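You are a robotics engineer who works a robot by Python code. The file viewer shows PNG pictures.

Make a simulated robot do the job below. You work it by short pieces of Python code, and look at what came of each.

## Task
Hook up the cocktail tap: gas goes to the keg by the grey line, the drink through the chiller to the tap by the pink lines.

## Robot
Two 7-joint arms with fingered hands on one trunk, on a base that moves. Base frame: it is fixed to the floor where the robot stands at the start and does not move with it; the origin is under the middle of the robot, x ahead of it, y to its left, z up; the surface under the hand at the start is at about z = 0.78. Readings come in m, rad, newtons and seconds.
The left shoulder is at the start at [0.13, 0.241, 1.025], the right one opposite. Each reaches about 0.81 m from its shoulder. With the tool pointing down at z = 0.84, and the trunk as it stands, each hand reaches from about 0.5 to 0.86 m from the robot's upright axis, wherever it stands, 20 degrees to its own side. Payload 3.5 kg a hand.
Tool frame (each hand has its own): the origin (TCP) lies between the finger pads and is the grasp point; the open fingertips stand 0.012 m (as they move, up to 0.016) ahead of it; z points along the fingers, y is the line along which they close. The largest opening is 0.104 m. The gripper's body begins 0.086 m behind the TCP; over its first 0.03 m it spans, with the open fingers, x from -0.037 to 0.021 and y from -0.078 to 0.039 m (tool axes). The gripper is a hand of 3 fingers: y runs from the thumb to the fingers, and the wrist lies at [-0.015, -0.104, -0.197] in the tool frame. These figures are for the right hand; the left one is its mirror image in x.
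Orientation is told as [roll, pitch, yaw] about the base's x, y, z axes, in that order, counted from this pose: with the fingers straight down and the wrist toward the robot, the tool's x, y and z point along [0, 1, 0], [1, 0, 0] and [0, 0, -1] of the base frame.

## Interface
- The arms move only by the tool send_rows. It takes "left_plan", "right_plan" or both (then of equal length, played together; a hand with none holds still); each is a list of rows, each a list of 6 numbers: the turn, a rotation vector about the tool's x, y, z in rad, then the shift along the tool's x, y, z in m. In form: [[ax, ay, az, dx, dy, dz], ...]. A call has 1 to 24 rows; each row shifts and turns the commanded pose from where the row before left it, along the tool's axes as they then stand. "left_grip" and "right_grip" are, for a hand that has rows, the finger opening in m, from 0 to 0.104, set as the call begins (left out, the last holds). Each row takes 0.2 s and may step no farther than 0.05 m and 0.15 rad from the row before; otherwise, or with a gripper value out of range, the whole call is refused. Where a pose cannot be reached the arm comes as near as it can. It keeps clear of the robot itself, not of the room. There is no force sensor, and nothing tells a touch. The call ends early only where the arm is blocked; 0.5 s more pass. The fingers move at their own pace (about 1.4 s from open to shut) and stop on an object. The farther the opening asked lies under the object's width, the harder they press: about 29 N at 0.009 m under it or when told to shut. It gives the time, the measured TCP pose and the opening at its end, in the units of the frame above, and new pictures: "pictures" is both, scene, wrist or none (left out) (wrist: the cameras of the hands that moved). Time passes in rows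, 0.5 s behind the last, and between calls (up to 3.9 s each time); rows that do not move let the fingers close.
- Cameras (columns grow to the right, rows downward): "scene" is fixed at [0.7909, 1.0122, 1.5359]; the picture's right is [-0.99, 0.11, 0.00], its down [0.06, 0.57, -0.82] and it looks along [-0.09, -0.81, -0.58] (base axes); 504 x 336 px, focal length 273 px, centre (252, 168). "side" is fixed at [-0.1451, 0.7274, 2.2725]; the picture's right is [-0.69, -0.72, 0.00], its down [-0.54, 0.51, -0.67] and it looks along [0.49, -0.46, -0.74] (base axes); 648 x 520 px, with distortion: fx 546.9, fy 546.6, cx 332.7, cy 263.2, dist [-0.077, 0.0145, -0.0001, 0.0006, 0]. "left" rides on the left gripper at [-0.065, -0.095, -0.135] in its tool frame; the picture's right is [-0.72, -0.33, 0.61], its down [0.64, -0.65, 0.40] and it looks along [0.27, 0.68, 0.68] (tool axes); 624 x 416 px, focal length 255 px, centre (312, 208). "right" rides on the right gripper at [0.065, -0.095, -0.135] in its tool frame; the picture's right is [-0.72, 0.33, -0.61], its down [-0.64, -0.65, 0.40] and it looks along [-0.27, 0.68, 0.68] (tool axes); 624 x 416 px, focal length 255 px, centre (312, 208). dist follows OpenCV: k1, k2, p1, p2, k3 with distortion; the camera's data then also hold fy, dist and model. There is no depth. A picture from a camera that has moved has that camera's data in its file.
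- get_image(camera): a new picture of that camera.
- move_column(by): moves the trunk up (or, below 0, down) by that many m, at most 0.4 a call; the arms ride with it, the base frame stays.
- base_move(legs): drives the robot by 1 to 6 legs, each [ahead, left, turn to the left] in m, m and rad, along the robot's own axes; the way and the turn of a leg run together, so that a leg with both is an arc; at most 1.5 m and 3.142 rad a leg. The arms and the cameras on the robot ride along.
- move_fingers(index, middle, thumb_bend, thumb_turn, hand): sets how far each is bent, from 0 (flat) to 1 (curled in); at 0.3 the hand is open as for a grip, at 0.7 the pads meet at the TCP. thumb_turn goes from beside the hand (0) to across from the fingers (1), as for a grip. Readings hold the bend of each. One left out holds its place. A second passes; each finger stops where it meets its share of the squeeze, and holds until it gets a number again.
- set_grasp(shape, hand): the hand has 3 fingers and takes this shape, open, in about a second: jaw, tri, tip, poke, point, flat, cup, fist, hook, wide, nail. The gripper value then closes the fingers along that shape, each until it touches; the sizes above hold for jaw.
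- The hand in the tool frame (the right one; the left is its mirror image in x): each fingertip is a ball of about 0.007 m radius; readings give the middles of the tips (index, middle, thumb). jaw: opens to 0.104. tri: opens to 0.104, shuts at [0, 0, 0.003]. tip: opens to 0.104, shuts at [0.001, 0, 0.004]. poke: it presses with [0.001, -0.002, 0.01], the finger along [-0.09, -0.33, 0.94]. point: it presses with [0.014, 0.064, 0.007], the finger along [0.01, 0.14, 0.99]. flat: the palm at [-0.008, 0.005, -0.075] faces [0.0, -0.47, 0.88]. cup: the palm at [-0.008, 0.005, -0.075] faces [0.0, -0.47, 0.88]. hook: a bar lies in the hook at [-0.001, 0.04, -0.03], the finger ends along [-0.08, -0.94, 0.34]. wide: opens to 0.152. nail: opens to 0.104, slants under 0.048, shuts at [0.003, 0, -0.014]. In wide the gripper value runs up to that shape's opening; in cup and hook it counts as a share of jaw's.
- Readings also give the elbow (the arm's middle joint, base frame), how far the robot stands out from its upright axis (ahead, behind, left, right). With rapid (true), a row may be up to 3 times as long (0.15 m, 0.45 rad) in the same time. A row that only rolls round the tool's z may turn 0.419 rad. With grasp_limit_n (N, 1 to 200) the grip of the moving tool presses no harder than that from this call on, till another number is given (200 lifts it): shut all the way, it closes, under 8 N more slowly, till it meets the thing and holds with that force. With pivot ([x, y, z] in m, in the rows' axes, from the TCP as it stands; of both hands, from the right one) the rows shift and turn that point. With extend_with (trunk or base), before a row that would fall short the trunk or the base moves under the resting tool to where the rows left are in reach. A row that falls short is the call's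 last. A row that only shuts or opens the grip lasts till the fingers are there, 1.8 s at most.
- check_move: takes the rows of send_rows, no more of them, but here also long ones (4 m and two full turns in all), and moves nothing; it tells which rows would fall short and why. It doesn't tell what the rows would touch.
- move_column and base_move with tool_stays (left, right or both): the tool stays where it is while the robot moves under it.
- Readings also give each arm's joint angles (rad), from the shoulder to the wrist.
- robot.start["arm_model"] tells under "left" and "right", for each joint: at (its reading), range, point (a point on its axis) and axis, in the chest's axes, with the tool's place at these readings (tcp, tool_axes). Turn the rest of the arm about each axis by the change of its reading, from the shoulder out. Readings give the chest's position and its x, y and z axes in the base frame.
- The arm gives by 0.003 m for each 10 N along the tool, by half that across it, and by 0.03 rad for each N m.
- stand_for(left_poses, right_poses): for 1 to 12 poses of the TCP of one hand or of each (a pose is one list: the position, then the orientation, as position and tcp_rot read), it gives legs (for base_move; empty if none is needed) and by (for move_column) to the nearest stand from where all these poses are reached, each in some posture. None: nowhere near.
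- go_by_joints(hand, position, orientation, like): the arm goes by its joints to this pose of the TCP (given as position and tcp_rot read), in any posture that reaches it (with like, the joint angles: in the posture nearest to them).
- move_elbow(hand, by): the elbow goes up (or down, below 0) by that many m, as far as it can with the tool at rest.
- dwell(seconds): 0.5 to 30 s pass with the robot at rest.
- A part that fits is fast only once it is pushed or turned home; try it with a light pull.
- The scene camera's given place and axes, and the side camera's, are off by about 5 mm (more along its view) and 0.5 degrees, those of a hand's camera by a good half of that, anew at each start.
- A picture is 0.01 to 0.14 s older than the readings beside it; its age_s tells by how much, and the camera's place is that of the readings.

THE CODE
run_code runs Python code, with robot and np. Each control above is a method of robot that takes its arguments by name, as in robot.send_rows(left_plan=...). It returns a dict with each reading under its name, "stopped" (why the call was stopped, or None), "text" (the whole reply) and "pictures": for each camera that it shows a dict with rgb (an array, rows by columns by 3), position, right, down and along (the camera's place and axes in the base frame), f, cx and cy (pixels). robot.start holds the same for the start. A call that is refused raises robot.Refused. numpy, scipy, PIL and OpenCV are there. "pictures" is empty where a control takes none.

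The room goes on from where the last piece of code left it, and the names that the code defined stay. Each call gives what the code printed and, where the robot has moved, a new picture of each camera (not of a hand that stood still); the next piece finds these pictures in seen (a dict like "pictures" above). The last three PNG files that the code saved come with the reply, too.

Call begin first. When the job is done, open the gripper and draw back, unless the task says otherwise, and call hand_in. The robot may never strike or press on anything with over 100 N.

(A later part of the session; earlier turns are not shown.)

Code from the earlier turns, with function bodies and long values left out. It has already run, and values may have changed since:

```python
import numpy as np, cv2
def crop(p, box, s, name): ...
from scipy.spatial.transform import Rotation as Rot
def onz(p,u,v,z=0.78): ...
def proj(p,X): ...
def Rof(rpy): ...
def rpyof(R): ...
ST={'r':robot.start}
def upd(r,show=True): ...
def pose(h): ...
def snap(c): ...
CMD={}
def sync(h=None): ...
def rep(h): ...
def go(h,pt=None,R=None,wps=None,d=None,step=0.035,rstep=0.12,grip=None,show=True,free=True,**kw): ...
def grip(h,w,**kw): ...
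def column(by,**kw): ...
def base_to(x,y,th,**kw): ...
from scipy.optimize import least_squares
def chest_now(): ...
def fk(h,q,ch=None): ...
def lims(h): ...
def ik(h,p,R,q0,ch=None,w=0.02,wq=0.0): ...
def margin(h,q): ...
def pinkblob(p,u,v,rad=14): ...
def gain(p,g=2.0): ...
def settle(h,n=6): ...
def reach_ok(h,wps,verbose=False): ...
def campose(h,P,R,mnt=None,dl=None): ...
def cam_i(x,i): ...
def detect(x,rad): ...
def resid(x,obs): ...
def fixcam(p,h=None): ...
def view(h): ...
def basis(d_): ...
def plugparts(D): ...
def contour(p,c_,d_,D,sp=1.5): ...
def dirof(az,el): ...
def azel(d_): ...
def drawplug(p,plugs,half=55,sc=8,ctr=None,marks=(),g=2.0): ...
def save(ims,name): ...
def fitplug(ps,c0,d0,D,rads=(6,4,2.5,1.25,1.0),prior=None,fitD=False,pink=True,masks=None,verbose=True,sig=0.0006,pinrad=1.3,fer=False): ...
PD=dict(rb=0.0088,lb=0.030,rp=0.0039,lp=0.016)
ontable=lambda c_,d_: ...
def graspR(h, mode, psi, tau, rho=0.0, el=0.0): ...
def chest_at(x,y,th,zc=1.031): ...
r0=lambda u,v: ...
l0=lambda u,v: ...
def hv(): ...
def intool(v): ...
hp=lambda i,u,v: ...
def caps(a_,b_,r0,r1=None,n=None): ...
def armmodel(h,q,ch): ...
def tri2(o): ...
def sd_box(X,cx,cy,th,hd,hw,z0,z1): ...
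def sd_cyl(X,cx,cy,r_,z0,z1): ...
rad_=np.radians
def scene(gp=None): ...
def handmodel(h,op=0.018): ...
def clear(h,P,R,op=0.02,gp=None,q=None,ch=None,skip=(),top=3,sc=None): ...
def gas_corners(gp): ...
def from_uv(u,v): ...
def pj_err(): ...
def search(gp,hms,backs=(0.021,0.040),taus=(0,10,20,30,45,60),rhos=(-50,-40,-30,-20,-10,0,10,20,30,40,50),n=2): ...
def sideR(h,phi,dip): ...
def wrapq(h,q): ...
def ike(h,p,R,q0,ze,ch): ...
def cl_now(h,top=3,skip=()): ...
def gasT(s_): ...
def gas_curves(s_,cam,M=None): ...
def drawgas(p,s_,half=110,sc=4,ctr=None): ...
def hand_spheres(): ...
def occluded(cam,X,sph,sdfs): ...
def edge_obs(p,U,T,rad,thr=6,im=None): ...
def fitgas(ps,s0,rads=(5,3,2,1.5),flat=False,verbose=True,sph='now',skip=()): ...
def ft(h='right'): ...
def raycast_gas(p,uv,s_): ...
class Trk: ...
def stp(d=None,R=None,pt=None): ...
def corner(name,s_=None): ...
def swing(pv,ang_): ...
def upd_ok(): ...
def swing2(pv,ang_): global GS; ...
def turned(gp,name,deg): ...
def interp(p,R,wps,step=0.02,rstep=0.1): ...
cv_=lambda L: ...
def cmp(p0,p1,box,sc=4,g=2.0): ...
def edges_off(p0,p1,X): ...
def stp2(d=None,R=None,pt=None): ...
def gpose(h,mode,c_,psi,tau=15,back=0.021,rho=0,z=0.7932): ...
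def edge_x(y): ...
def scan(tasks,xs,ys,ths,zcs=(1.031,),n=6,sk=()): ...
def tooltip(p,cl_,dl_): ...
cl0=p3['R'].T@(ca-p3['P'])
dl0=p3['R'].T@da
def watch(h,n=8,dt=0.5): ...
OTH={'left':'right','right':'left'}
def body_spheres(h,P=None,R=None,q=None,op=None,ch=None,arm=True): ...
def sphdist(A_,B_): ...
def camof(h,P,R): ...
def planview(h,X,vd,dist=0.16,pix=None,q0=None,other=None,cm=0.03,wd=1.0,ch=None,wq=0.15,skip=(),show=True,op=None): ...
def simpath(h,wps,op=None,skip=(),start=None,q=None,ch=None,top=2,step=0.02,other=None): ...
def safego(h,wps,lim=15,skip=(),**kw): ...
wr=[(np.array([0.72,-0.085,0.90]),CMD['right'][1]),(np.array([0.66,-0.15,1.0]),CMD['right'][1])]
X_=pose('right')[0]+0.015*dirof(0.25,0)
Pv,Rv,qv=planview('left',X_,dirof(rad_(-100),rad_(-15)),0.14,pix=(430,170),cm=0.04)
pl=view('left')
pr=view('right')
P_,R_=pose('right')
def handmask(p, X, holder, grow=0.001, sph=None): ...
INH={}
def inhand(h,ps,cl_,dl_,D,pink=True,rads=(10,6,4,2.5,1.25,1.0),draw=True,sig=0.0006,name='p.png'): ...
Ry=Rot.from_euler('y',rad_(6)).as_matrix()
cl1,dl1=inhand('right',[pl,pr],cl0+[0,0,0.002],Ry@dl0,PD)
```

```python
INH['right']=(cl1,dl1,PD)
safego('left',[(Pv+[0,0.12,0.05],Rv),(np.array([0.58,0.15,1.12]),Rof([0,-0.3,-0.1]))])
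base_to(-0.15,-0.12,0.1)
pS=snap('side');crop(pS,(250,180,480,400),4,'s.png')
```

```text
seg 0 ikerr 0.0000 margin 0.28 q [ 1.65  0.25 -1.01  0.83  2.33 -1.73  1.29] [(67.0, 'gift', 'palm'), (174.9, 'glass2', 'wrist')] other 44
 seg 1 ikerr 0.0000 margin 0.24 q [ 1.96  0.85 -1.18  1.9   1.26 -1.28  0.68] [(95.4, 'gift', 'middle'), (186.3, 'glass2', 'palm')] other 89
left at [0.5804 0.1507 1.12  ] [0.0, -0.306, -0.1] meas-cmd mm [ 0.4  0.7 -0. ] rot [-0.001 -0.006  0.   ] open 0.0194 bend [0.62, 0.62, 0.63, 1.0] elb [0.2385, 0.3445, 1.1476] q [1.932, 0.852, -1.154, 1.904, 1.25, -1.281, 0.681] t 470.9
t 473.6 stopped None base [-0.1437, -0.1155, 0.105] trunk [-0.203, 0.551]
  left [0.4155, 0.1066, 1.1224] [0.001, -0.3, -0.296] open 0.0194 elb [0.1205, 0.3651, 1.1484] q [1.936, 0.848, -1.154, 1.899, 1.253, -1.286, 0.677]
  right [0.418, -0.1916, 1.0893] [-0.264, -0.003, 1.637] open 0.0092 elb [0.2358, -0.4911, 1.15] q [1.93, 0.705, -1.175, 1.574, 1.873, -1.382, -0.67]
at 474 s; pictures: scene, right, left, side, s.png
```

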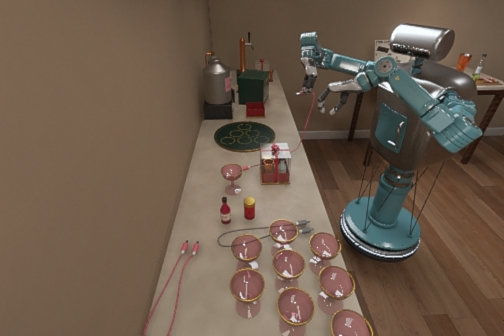

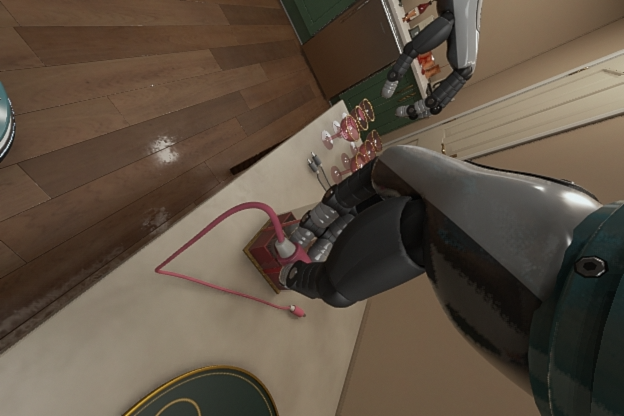

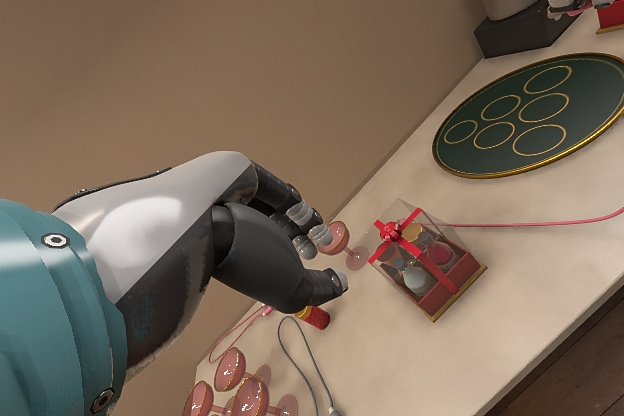

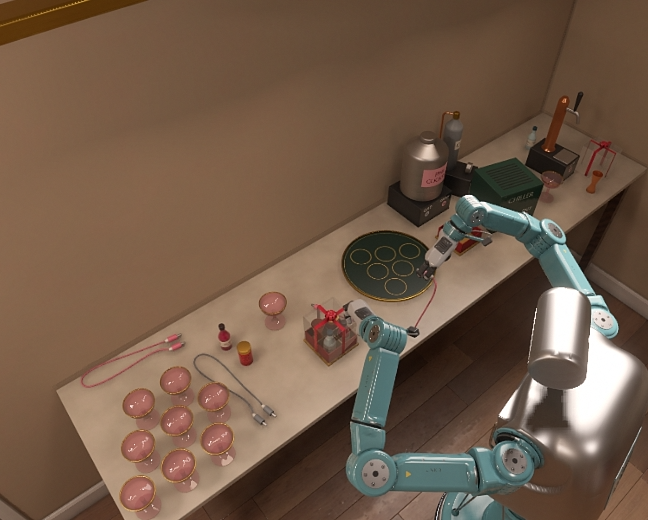

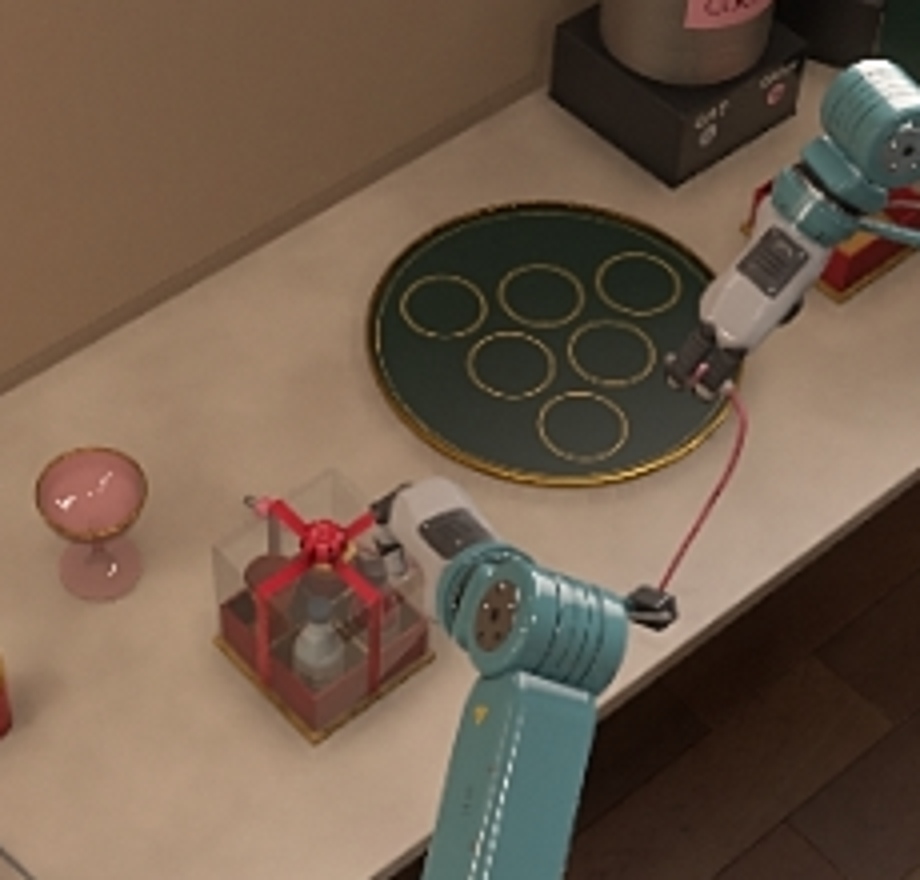

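```python
def plugxy(p,guess,r_=60):
    # pink body near a guess, by colour
    return pinkblob(p,*proj(p,guess))
safego('right',[(np.array([0.43,-0.23,1.20]),CMD['right'][1])],step=0.015);pa_=view('right')
safego('right',[(np.array([0.43,-0.25,1.27]),CMD['right'][1])],step=0.01);pb_=view('right')
save([gain(pa_,1.4),gain(pb_,1.4)],'p.png')
```

```text
 seg 0 ikerr 0.0001 margin 0.36 q [ 2.16  0.6  -1.13  1.19  1.97 -1.65 -0.8 ] [(255.2, 'gift', 'middle'), (315.4, 'table', 'index')] other 232
right at [ 0.4313 -0.2317  1.201 ] [-0.264, -0.003, 1.637] meas-cmd mm [ 1.3 -1.7  1. ] rot [0. 0. 0.] open 0.0092 bend [0.65, 0.66, 0.66, 1.0] elb [0.2318, -0.4704, 1.2123] q [2.176, 0.599, -1.138, 1.18, 1.976, -1.651, -0.803] t 477.4
 seg 0 ikerr 0.0001 margin 0.18 q [ 2.35  0.46 -1.15  0.81  1.98 -1.83 -0.92] [(359.0, 'gift', 'middle'), (391.1, 'table', 'elbow')] other 273
right at [ 0.4293 -0.2505  1.2709] [-0.264, -0.004, 1.637] meas-cmd mm [-0.7 -0.5  0.9] rot [ 0.001  0.    -0.   ] open 0.0092 bend [0.65, 0.66, 0.66, 1.0] elb [0.225, -0.4302, 1.2597] q [2.34, 0.456, -1.112, 0.808, 1.951, -1.838, -0.923] t 479.9
at 480 s; pictures: scene, right, side, p.png
```

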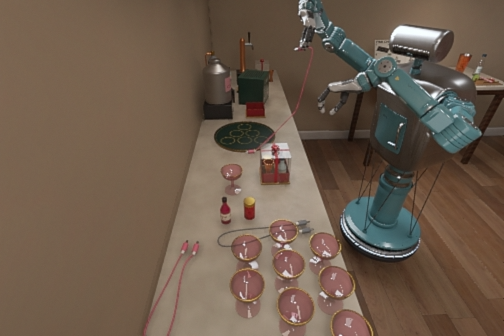

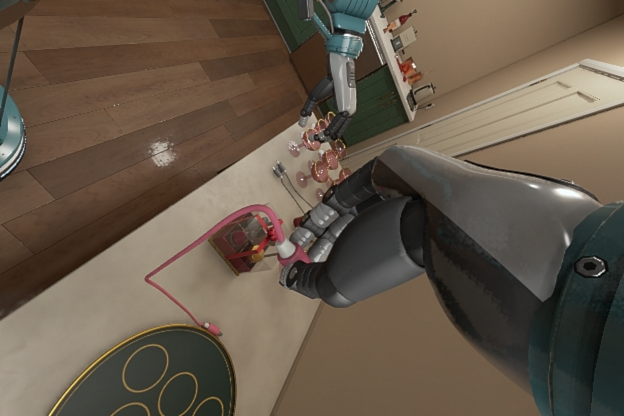

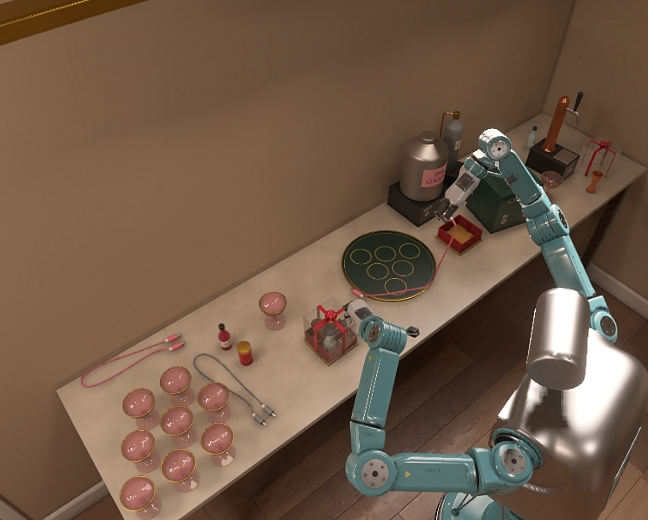

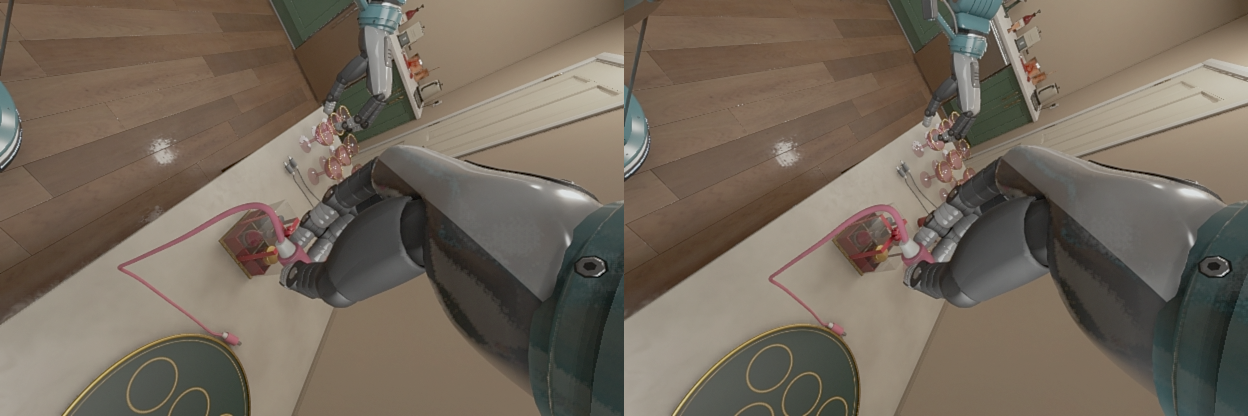

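```python
print(onz(pb_,212,329,0.789))
safego('right',[(np.array([0.42,-0.12,1.25]),CMD['right'][1])],step=0.015);pa_=view('right')
column(0.10);pb_=view('right')
save([gain(pa_,1.4),gain(pb_,1.4)],'p.png')
```

```text
[ 0.6722 -0.1745  0.789 ]
 seg 0 ikerr 0.0000 margin 0.20 q [ 2.3   0.26 -1.15  0.9   1.93 -1.64 -0.73] [(346.0, 'gift', 'middle'), (424.1, 'table', 'upper')] other 171
right at [ 0.4194 -0.1195  1.2515] [-0.264, -0.003, 1.637] meas-cmd mm [-0.6  0.5  1.5] rot [-0. -0.  0.] open 0.0092 bend [0.65, 0.66, 0.66, 1.0] elb [0.24, -0.3704, 1.2595] q [2.278, 0.253, -1.115, 0.899, 1.895, -1.651, -0.726] t 482.2
t 483.9 stopped None base [-0.1436, -0.1155, 0.105] trunk [-0.303, 0.451]
  left [0.416, 0.106, 1.2196] [-0.001, -0.298, -0.296] open 0.0194 elb [0.1244, 0.3267, 1.1938] q [1.58, 0.661, -0.794, 1.761, 1.08, -1.47, 0.497]
  right [0.4219, -0.119, 1.3501] [-0.268, -0.004, 1.636] open 0.0092 elb [0.2091, -0.3095, 1.3466] q [2.105, 0.023, -0.588, 0.574, 1.333, -1.841, -0.915]
at 484 s; pictures: scene, right, left, side, p.png
```

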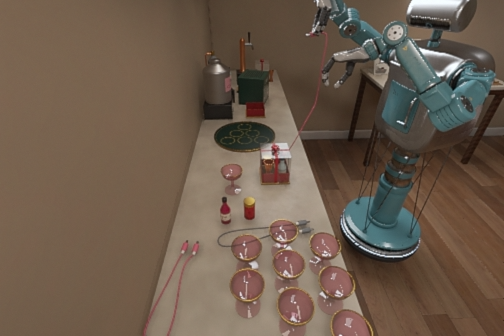

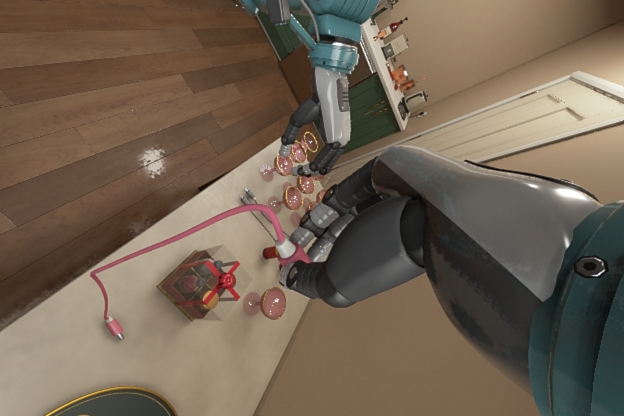

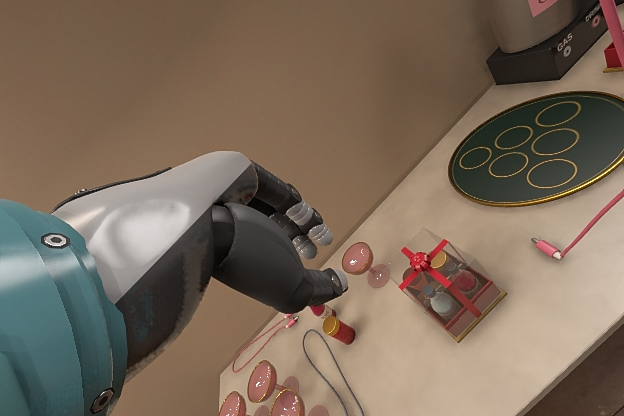

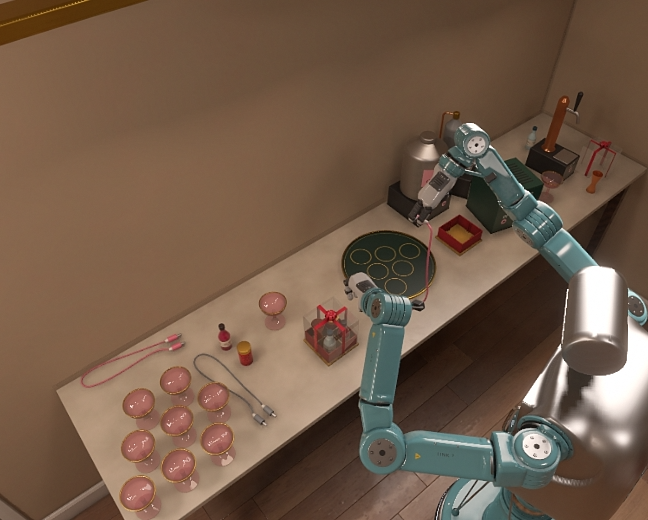

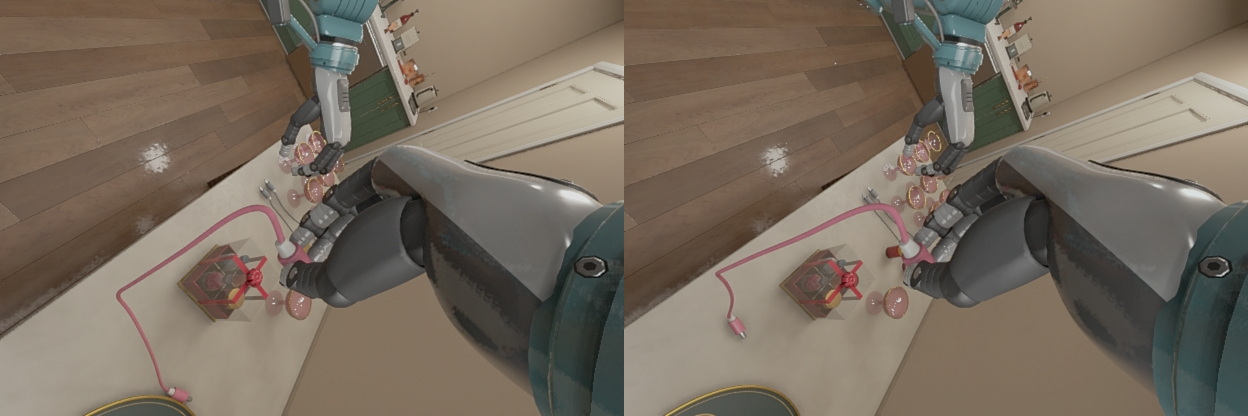

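```python
print(onz(pb_,114,328,0.789))
column(-0.10)
safego('right',[(np.array([0.45,-0.22,1.17]),CMD['right'][1]),(np.array([0.48,-0.33,1.12]),CMD['right'][1])],step=0.015)
pl=view('left');pr=view('right');save([gain(pl,1.4),gain(pr,1.4)],'p.png')
```

```text
[ 0.521 -0.135  0.789]
t 486.2 stopped None base [-0.1438, -0.1155, 0.105] trunk [-0.203, 0.551]
  left [0.414, 0.105, 1.1233] [-0.004, -0.308, -0.297] open 0.0194 elb [0.1643, 0.3132, 1.0643] q [1.536, 0.585, -0.562, 1.901, 0.991, -1.669, 0.492]
  right [0.4197, -0.1184, 1.2506] [-0.262, -0.005, 1.636] open 0.0092 elb [0.2577, -0.3037, 1.2123] q [2.061, 0.002, -0.337, 0.888, 1.155, -2.009, -0.745]
 seg 0 ikerr 0.0000 margin 0.00 q [ 1.81  0.31 -0.41  1.18  1.36 -1.99 -0.81] [(306.7, 'table', 'elbow'), (307.8, 'gift', 'middle')] other 178
 seg 1 ikerr 0.0000 margin 0.02 q [ 1.74  0.55 -0.46  1.09  1.45 -1.97 -1.08] [(288.6, 'table', 'elbow'), (310.7, 'gift', 'middle'), (316.0, 'tray', 'index')] other 269
right at [ 0.4796 -0.3325  1.1208] [-0.26, -0.005, 1.638] meas-cmd mm [-0.4 -2.5  0.8] rot [-0.     0.002  0.002] open 0.0093 bend [0.65, 0.66, 0.66, 1.0] elb [0.2433, -0.4853, 1.1299] q [1.785, 0.639, -0.656, 1.089, 1.616, -1.859, -1.082] t 490.7
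at 491 s; pictures: scene, right, left, side, p.png
```

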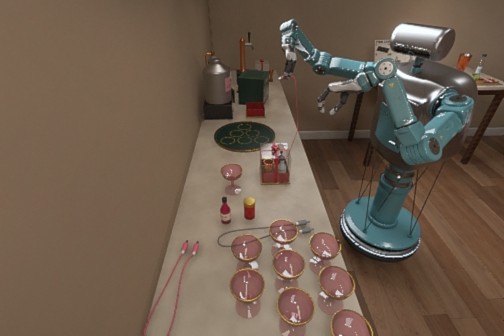

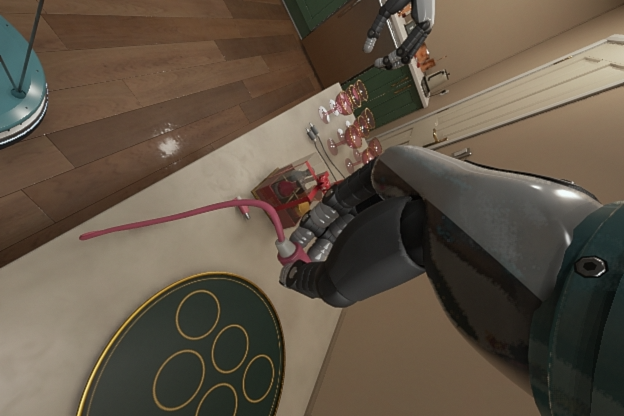

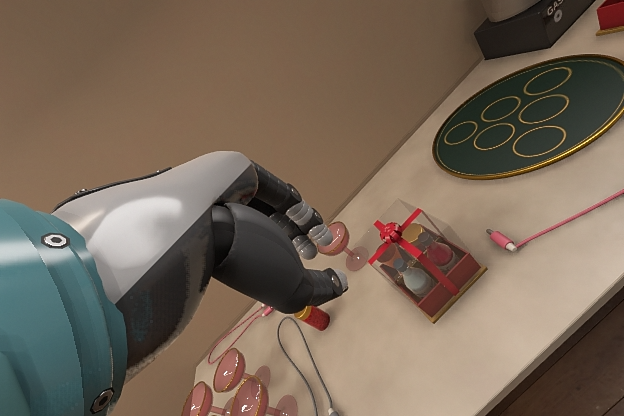

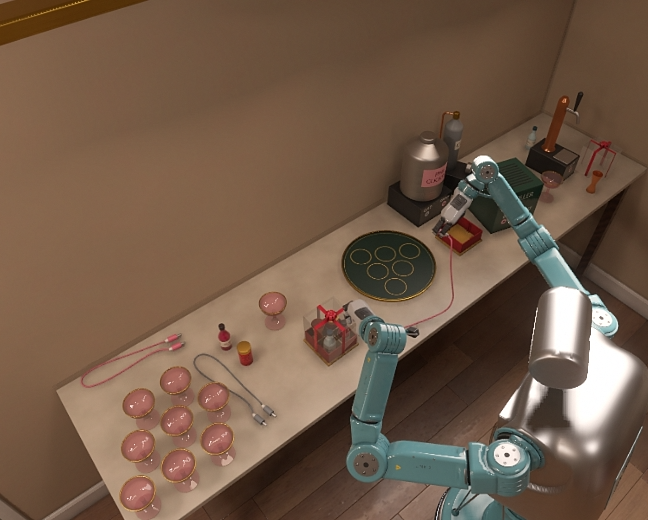

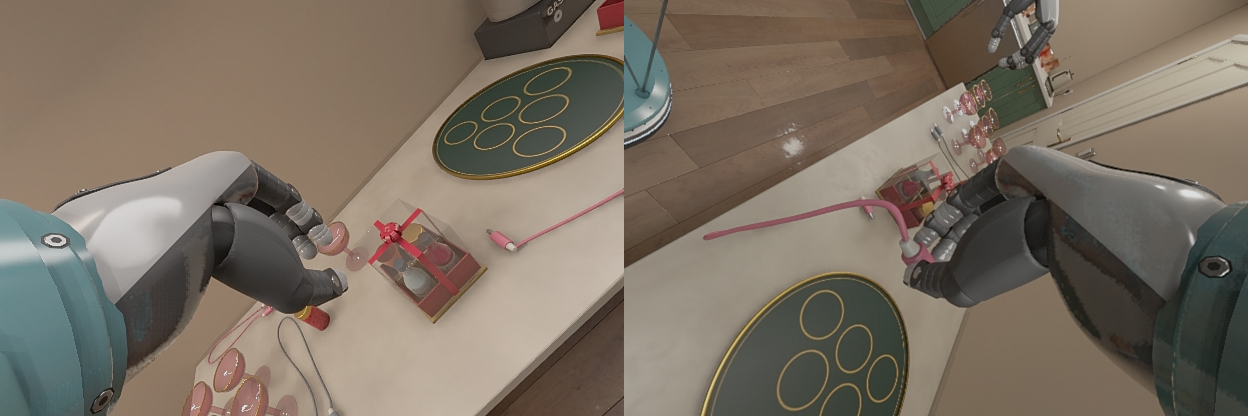

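```python
for h in('left','right'):
    upd(robot.move_elbow(hand=h,by=0.06),False);sync(h);rep(h)
base_to(-0.135,-0.30,0.0);pl=view('left')
base_to(-0.135,-0.42,0.0);pl2=view('left')
save([gain(pl,1.4),gain(pl2,1.4)],'p.png')
```

```text
left at [0.4142 0.1056 1.1203] [0.001, -0.3, -0.297] meas-cmd mm [0. 0. 0.] rot [0. 0. 0.] open 0.0194 bend [0.62, 0.62, 0.63, 1.0] elb [0.1333, 0.355, 1.1178] q [1.772, 0.785, -0.934, 1.902, 1.173, -1.415, 0.63] t 492.3
right at [ 0.4812 -0.3313  1.1203] [-0.26, -0.005, 1.638] meas-cmd mm [0. 0. 0.] rot [0. 0. 0.] open 0.0093 bend [0.65, 0.66, 0.66, 1.0] elb [0.2107, -0.5176, 1.1869] q [2.128, 0.792, -1.4, 1.089, 2.114, -1.557, -1.171] t 493.8
t 496.2 stopped None base [-0.1381, -0.3004, -0.0] trunk [-0.204, 0.55]
  left [0.4423, -0.1396, 1.1206] [0.001, -0.301, -0.404] open 0.0194 elb [0.1869, 0.1379, 1.1196] q [1.785, 0.791, -0.951, 1.901, 1.18, -1.403, 0.634]
  right [0.4613, -0.5808, 1.1187] [-0.262, -0.005, 1.531] open 0.009 elb [0.1791, -0.7381, 1.1865] q [2.126, 0.791, -1.398, 1.087, 2.112, -1.559, -1.171]
t 498.0 stopped None base [-0.1339, -0.4216, 0.002] trunk [-0.204, 0.55]
  left [0.4459, -0.2562, 1.1203] [-0.001, -0.301, -0.397] open 0.0194 elb [0.1906, 0.0216, 1.1226] q [1.785, 0.791, -0.951, 1.901, 1.18, -1.403, 0.634]
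  right [0.4664, -0.6973, 1.1199] [-0.262, -0.006, 1.535] open 0.009 elb [0.1803, -0.8552, 1.1882] q [2.126, 0.791, -1.398, 1.087, 2.112, -1.559, -1.171]
at 498 s; pictures: scene, right, left, side, p.png
```

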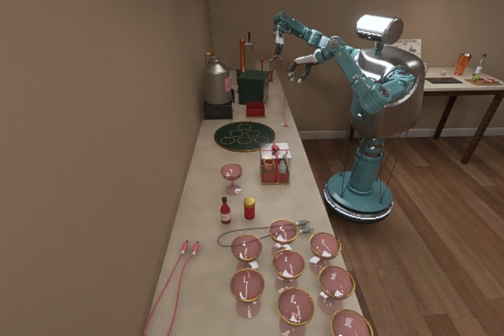

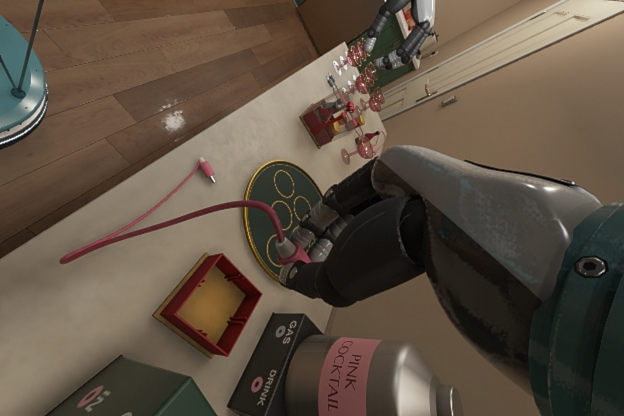

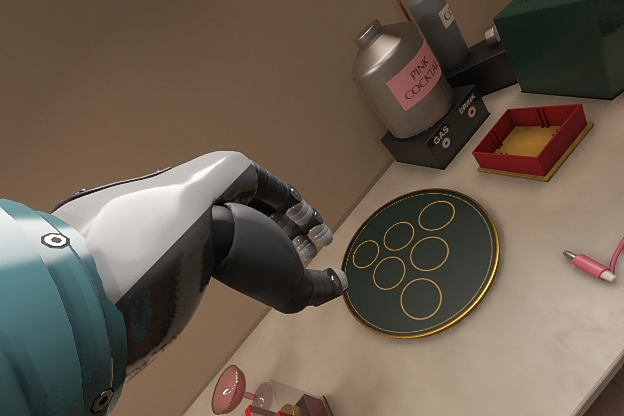

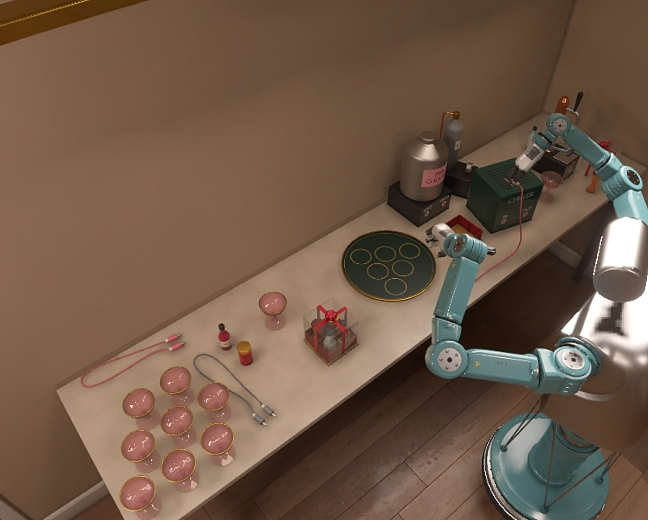

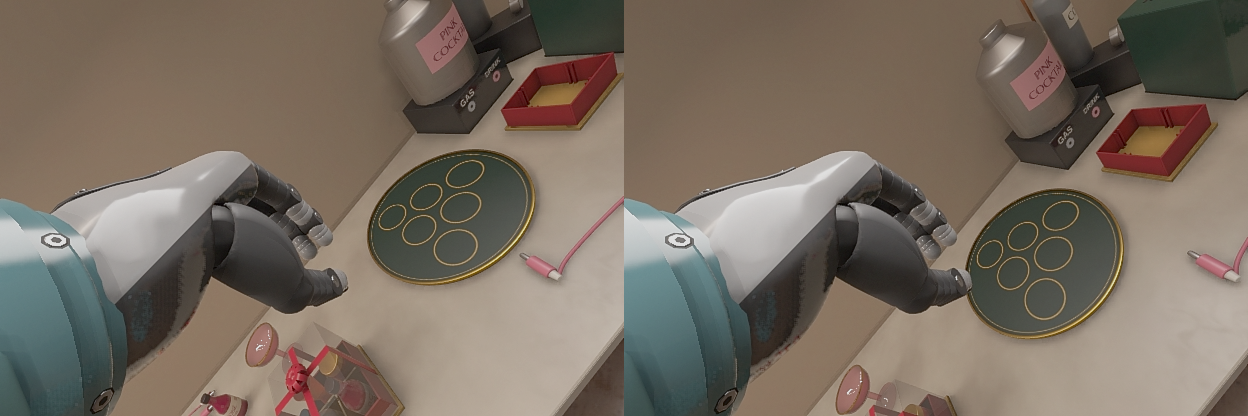

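```python
def rough(p,uv_body,uv_tip):
    c_=onz(p,*uv_body,0.789);t_=onz(p,*uv_tip,0.789);d_=t_-c_;return c_,d_/np.linalg.norm(d_)
cb,db=rough(pl2,(589,265),(564,252));print(cb,np.degrees(azel(db)))
upd(robot.dwell(seconds=1.5),False);pl=view('left')
cb,db,_=fitplug([pl],cb,db,PD,prior=ontable)
Pb,Rb=gpose('left','B',cb,azel(db)[0],tau=12)
wl=[(Pb+[0,0,0.20],Rb),(Pb+[0,0,0.07],Rb)]
simpath('left',wl+[(Pb,Rb)]);reach_ok('left',wl+[(Pb,Rb)],True)
save(drawplug(pl,[(cb,db,PD)],half=60,sc=6,g=1.5),'p.png')
```

```text
[ 0.434  -0.4536  0.789 ] [-15.3456   0.    ]
plug c [ 0.4326 -0.4536  0.789 ] az/el deg [-17.2   0.1] n [(45, 13)] med px 0.15  
 seg 0 ikerr 0.0001 margin 0.59 q [ 1.69  0.19 -1.09  1.24  1.69 -1.41 -0.93] [(201.0, 'table', 'index'), (211.3, 'tray', 'thumb'), (304.5, 'gift', 'thumb')] other 181
 seg 1 ikerr 0.0000 margin 0.60 q [ 1.46  0.23 -1.19  1.27  1.59 -1.22 -1.04] [(71.0, 'table', 'index'), (110.8, 'tray', 'thumb')] other 188
 seg 2 ikerr 0.0000 margin 0.61 q [ 1.36  0.21 -1.23  1.19  1.55 -1.13 -1.14] [(1.0, 'table', 'index'), (87.4, 'tray', 'thumb')] other 260
left every row is in reach
at 500 s; pictures: scene, side, p.png
```

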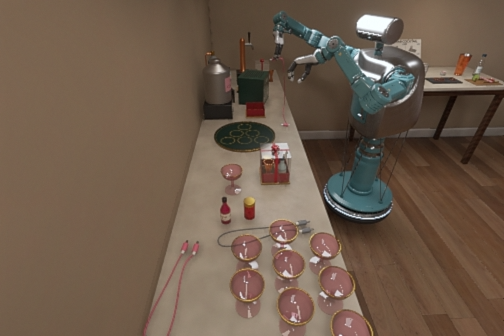

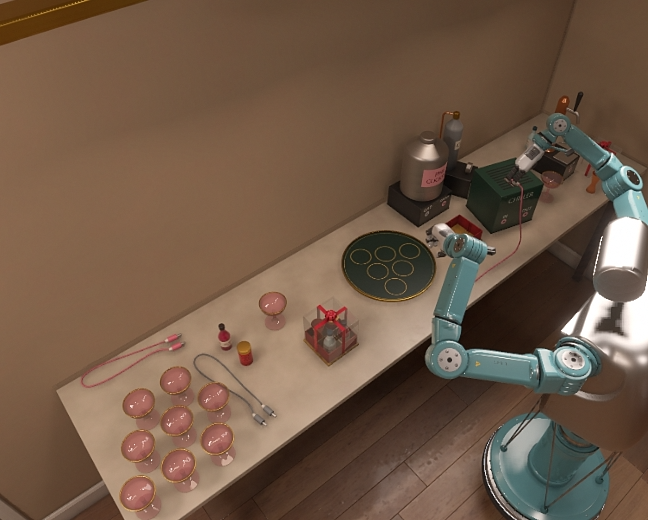

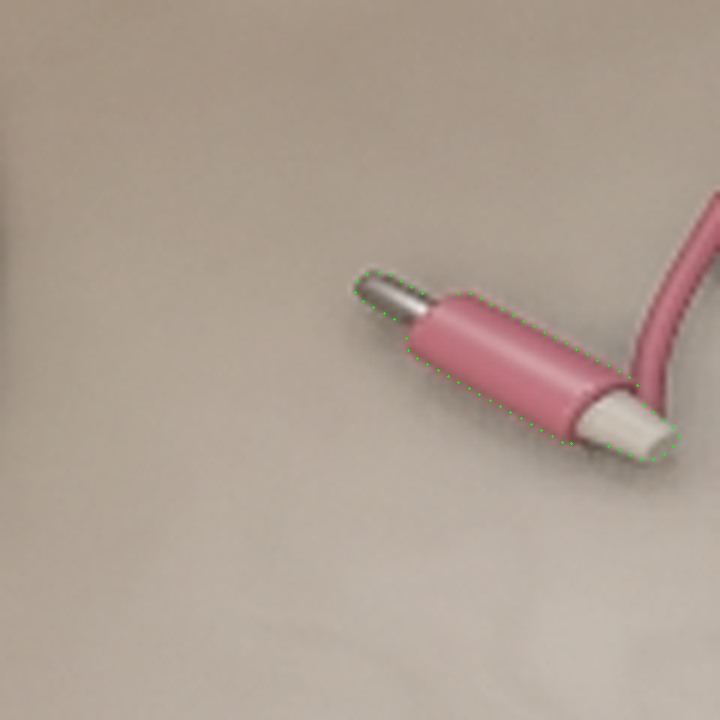

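```python
go('left',wps=wl,grip=0.026);settle('left',2)
pl=view('left')
cb,db,_=fitplug([pl],cb,db,PD,prior=ontable)
Pb,Rb=gpose('left','B',cb,azel(db)[0],tau=12)
def ring(c_,r_,n_=np.array([0,0,1.]),n=24):
    B_=basis(np.array(n_,float));an=np.linspace(0,2*np.pi,n,endpoint=False);return c_+r_*(np.cos(an)[:,None]*B_[:,1]+np.sin(an)[:,None]*B_[:,2])
def tipmarks(h,P,R,op):
    sg=1 if h=='left' else -1;e_=op/2+0.007
    return [ring(np.r_[(P+R@np.array(t_))[:2],0.783],0.007) for t_ in([-0.006*sg,e_,0.004],[0.011*sg,e_,0.004],[0,-e_,0.003])]
save(drawplug(pl,[(cb,db,PD)],half=60,sc=7,g=1.5,marks=tipmarks('left',Pb,Rb,0.026)),'p.png')
```

```text
left at [ 0.4251 -0.4516  0.8633] [0.207, -0.003, -1.871] meas-cmd mm [-1.8  0.2  0.1] rot [-0.002  0.003 -0.   ] open 0.0262 bend [0.6, 0.6, 0.6, 1.0] elb [0.2482, -0.1382, 1.0162] q [1.454, 0.229, -1.175, 1.281, 1.583, -1.229, -1.031] t 503.5
plug c [ 0.4323 -0.4533  0.789 ] az/el deg [-17.1   0.4] n [(49, 19)] med px 0.13
at 505 s; pictures: scene, left, side, p.png
```

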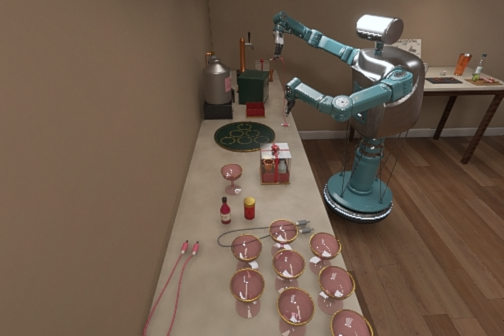

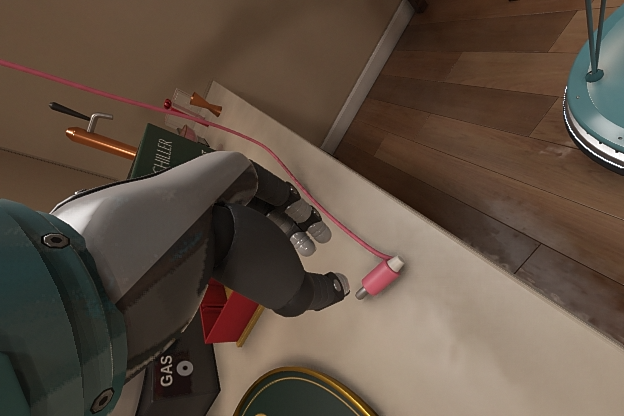

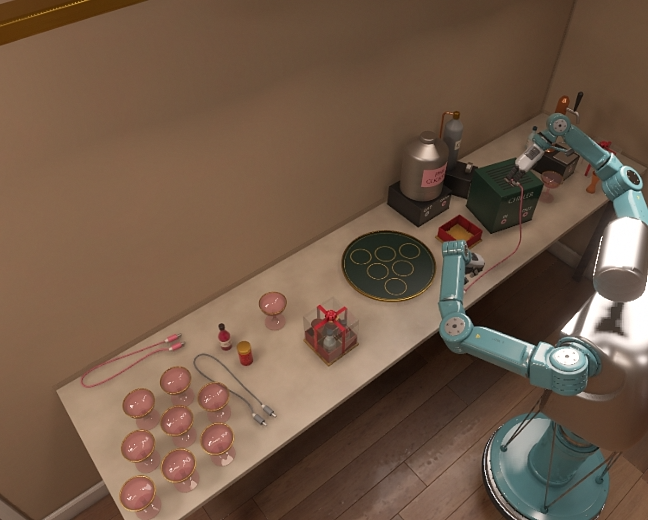

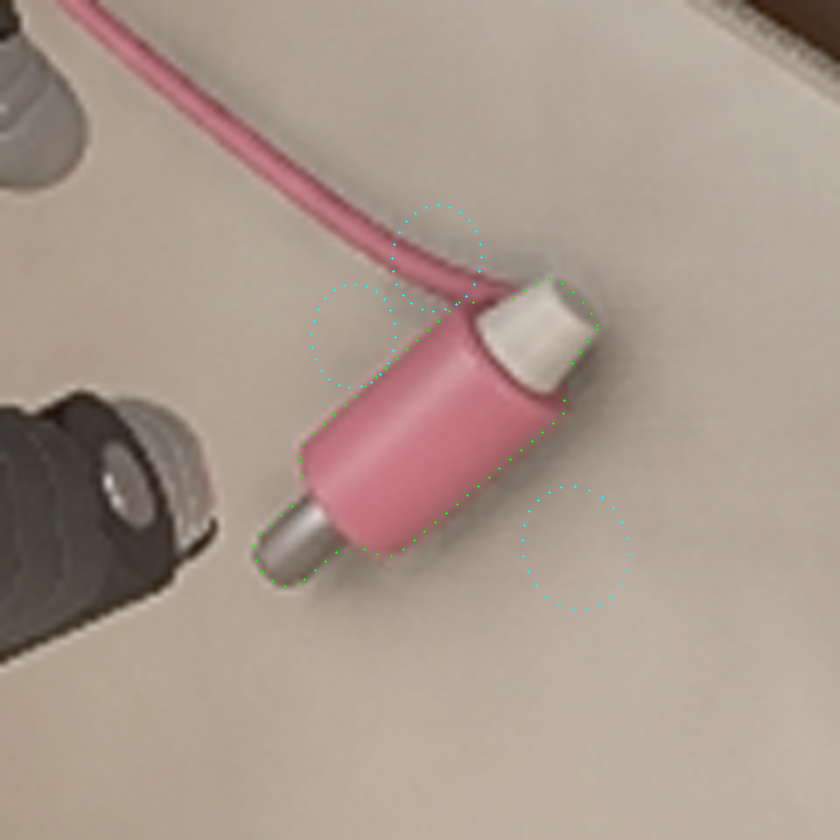

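```python
fwd=dirof(azel(db)[0],0)
go('left',Pb+0.014*fwd+[0,0,0.02],Rb,step=0.012);settle('left',2)
go('left',Pb+0.014*fwd+[0,0,0.004],Rb,step=0.005,free=False)
for k in range(3): go('left',d=[0,0,-0.0015],free=False)
p2=view('left')
go('left',Pb+[0,0,-0.0003],Rb,step=0.004,free=False)
p3=view('left')
save([drawplug(p_,[(cb,db,PD)],half=60,sc=6,g=1.8) for p_ in(p2,p3)],'p.png')
```

```text
left at [ 0.4426 -0.4548  0.8127] [0.208, -0.001, -1.873] meas-cmd mm [ 2.7  0.8 -0.5] rot [-0.001  0.002 -0.003] open 0.0262 bend [0.6, 0.6, 0.6, 1.0] elb [0.2447, -0.1579, 1.0007] q [1.389, 0.166, -1.183, 1.112, 1.56, -1.178, -1.176] t 506.3
left at [ 0.4374 -0.4565  0.7983] [0.21, 0.001, -1.873] meas-cmd mm [-2.5 -0.9  1.1] rot [ 0.001 -0.001 -0.003] open 0.0262 bend [0.6, 0.6, 0.6, 1.0] elb [0.2417, -0.1558, 0.9917] q [1.363, 0.161, -1.192, 1.112, 1.543, -1.155, -1.182] t 508.3
left at [ 0.4383 -0.4574  0.7973] [0.21, 0.001, -1.873] meas-cmd mm [-1.6 -1.8  1.6] rot [ 0.001 -0.001 -0.003] open 0.0262 bend [0.6, 0.6, 0.6, 1.0] elb [0.242, -0.1563, 0.9894] q [1.361, 0.161, -1.192, 1.11, 1.543, -1.155, -1.183] t 508.8
left at [ 0.4376 -0.4568  0.7963] [0.21, 0.001, -1.873] meas-cmd mm [-2.3 -1.2  2.1] rot [ 0.001 -0.001 -0.003] open 0.0262 bend [0.6, 0.6, 0.6, 1.0] elb [0.239, -0.1558, 0.99] q [1.358, 0.162, -1.192, 1.115, 1.541, -1.154, -1.182] t 509.3
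left at [ 0.4394 -0.4556  0.7944] [0.208, 0.001, -1.873] meas-cmd mm [-0.5  0.   1.7] rot [ 0.001  0.001 -0.003] open 0.0262 bend [0.6, 0.6, 0.6, 1.0] elb [0.2419, -0.1601, 0.9885] q [1.356, 0.161, -1.192, 1.105, 1.543, -1.152, -1.192] t 509.8
left at [ 0.4247 -0.4531  0.7943] [0.21, 0.001, -1.873] meas-cmd mm [-1.9 -1.6  1.4] rot [ 0.001 -0.001 -0.003] open 0.0262 bend [0.6, 0.6, 0.6, 1.0] elb [0.2358, -0.1434, 0.9829] q [1.335, 0.209, -1.197, 1.215, 1.518, -1.143, -1.129] t 511.0
at 511 s; pictures: scene, left, side, p.png
```

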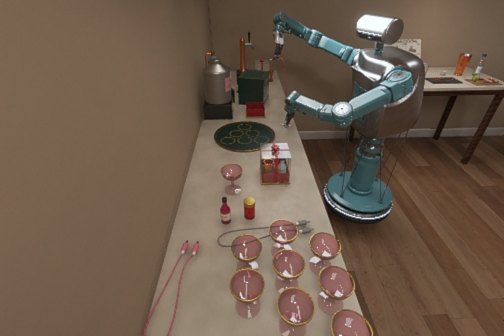

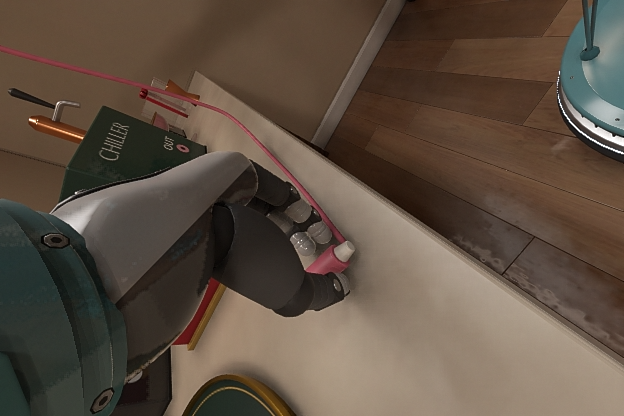

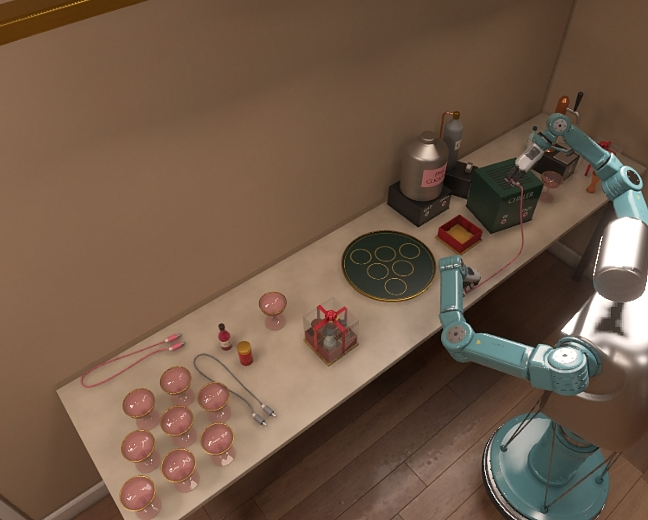

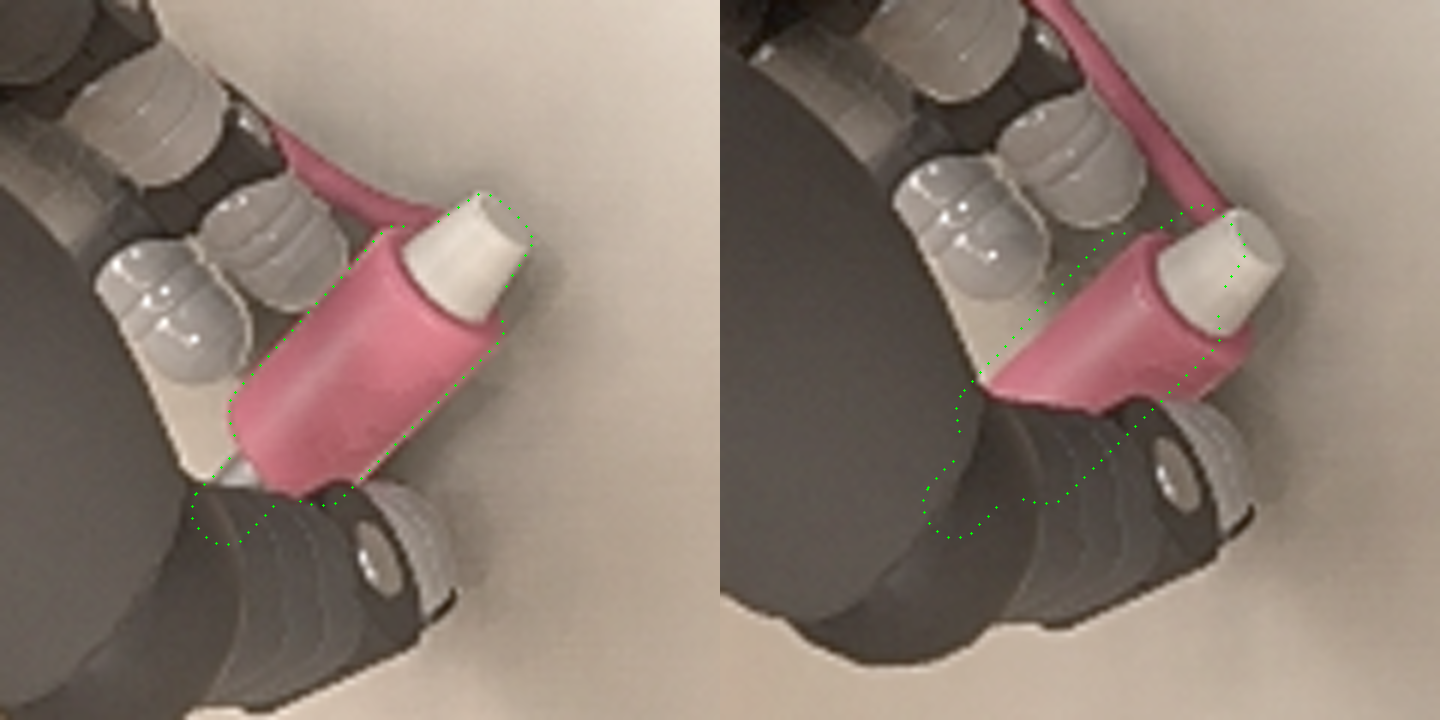

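```python
lf=np.array([-fwd[1],fwd[0],0])
go('left',d=0.002*lf+[0,0,-0.0012],free=False);go('left',d=[0,0,-0.0012],free=False);go('left',d=[0,0,0.0012],free=False)
grip('left',0.0,grasp_limit_n=12);upd(robot.dwell(seconds=1.0),False);print(ST['r']['left_opening'],ST['r']['left_fingertips'])
p4=view('left')
go('left',d=[0,0,0.024],step=0.008);print(ST['r']['left_opening'],ST['r']['left_fingertips'])
p5=view('left')
clL=np.array([0.0045,0,0.0065]);dlL=np.array([np.cos(rad_(12)),0,np.sin(rad_(12))])
save([drawplug(p_,[(*tooltip(p_,clL,dlL),PD)],half=60,sc=6,g=1.8) for p_ in(p4,p5)],'p.png')
```

```text
left at [ 0.4247 -0.451   0.7942] [0.21, -0.002, -1.873] meas-cmd mm [-2.5 -1.4  2.5] rot [-0.002  0.    -0.003] open 0.0264 bend [0.6, 0.6, 0.6, 1.0] elb [0.2331, -0.1434, 0.9805] q [1.333, 0.213, -1.196, 1.213, 1.522, -1.145, -1.136] t 511.7
left at [ 0.4262 -0.4514  0.7933] [0.211, -0.005, -1.871] meas-cmd mm [-1.  -1.8  2.8] rot [-0.005 -0.    -0.001] open 0.0262 bend [0.6, 0.6, 0.6, 1.0] elb [0.2341, -0.1417, 0.9844] q [1.333, 0.209, -1.194, 1.204, 1.525, -1.145, -1.141] t 512.4
left at [ 0.4251 -0.4504  0.7935] [0.209, -0.005, -1.871] meas-cmd mm [-2.1 -0.8  1.8] rot [-0.005  0.002 -0.001] open 0.026 bend [0.6, 0.6, 0.6, 1.0] elb [0.2369, -0.1428, 0.9828] q [1.335, 0.208, -1.192, 1.203, 1.525, -1.147, -1.141] t 512.9
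left at [ 0.4263 -0.4507  0.7937] [0.209, -0.001, -1.869] meas-cmd mm [-0.9 -1.1  2. ] rot [-0.001  0.001  0.001] open 0.0158 bend [0.66, 0.65, 0.64, 1.0] elb [0.2369, -0.1428, 0.9828] q [1.335, 0.208, -1.194, 1.201, 1.524, -1.147, -1.143] t 514.0
  tips [[-0.0056, 0.013, 0.0041], [0.011, 0.0137, 0.0028], [-0.0008, -0.0146, 0.0029]]
0.0153 [[-0.0056, 0.013, 0.0041], [0.011, 0.0137, 0.0028], [0.0006, -0.014, 0.002]]
left at [ 0.4247 -0.4497  0.8156] [0.209, 0.001, -1.869] meas-cmd mm [-2.5 -0.1 -0.1] rot [0.001 0.    0.001] open 0.0152 bend [0.66, 0.65, 0.64, 1.0] elb [0.2404, -0.1389, 0.9981] q [1.382, 0.227, -1.206, 1.241, 1.553, -1.164, -1.101] t 516.1
0.0152 [[-0.0056, 0.013, 0.0041], [0.011, 0.0137, 0.0028], [0.0006, -0.014, 0.002]]
at 516 s; pictures: scene, left, side, p.png
```

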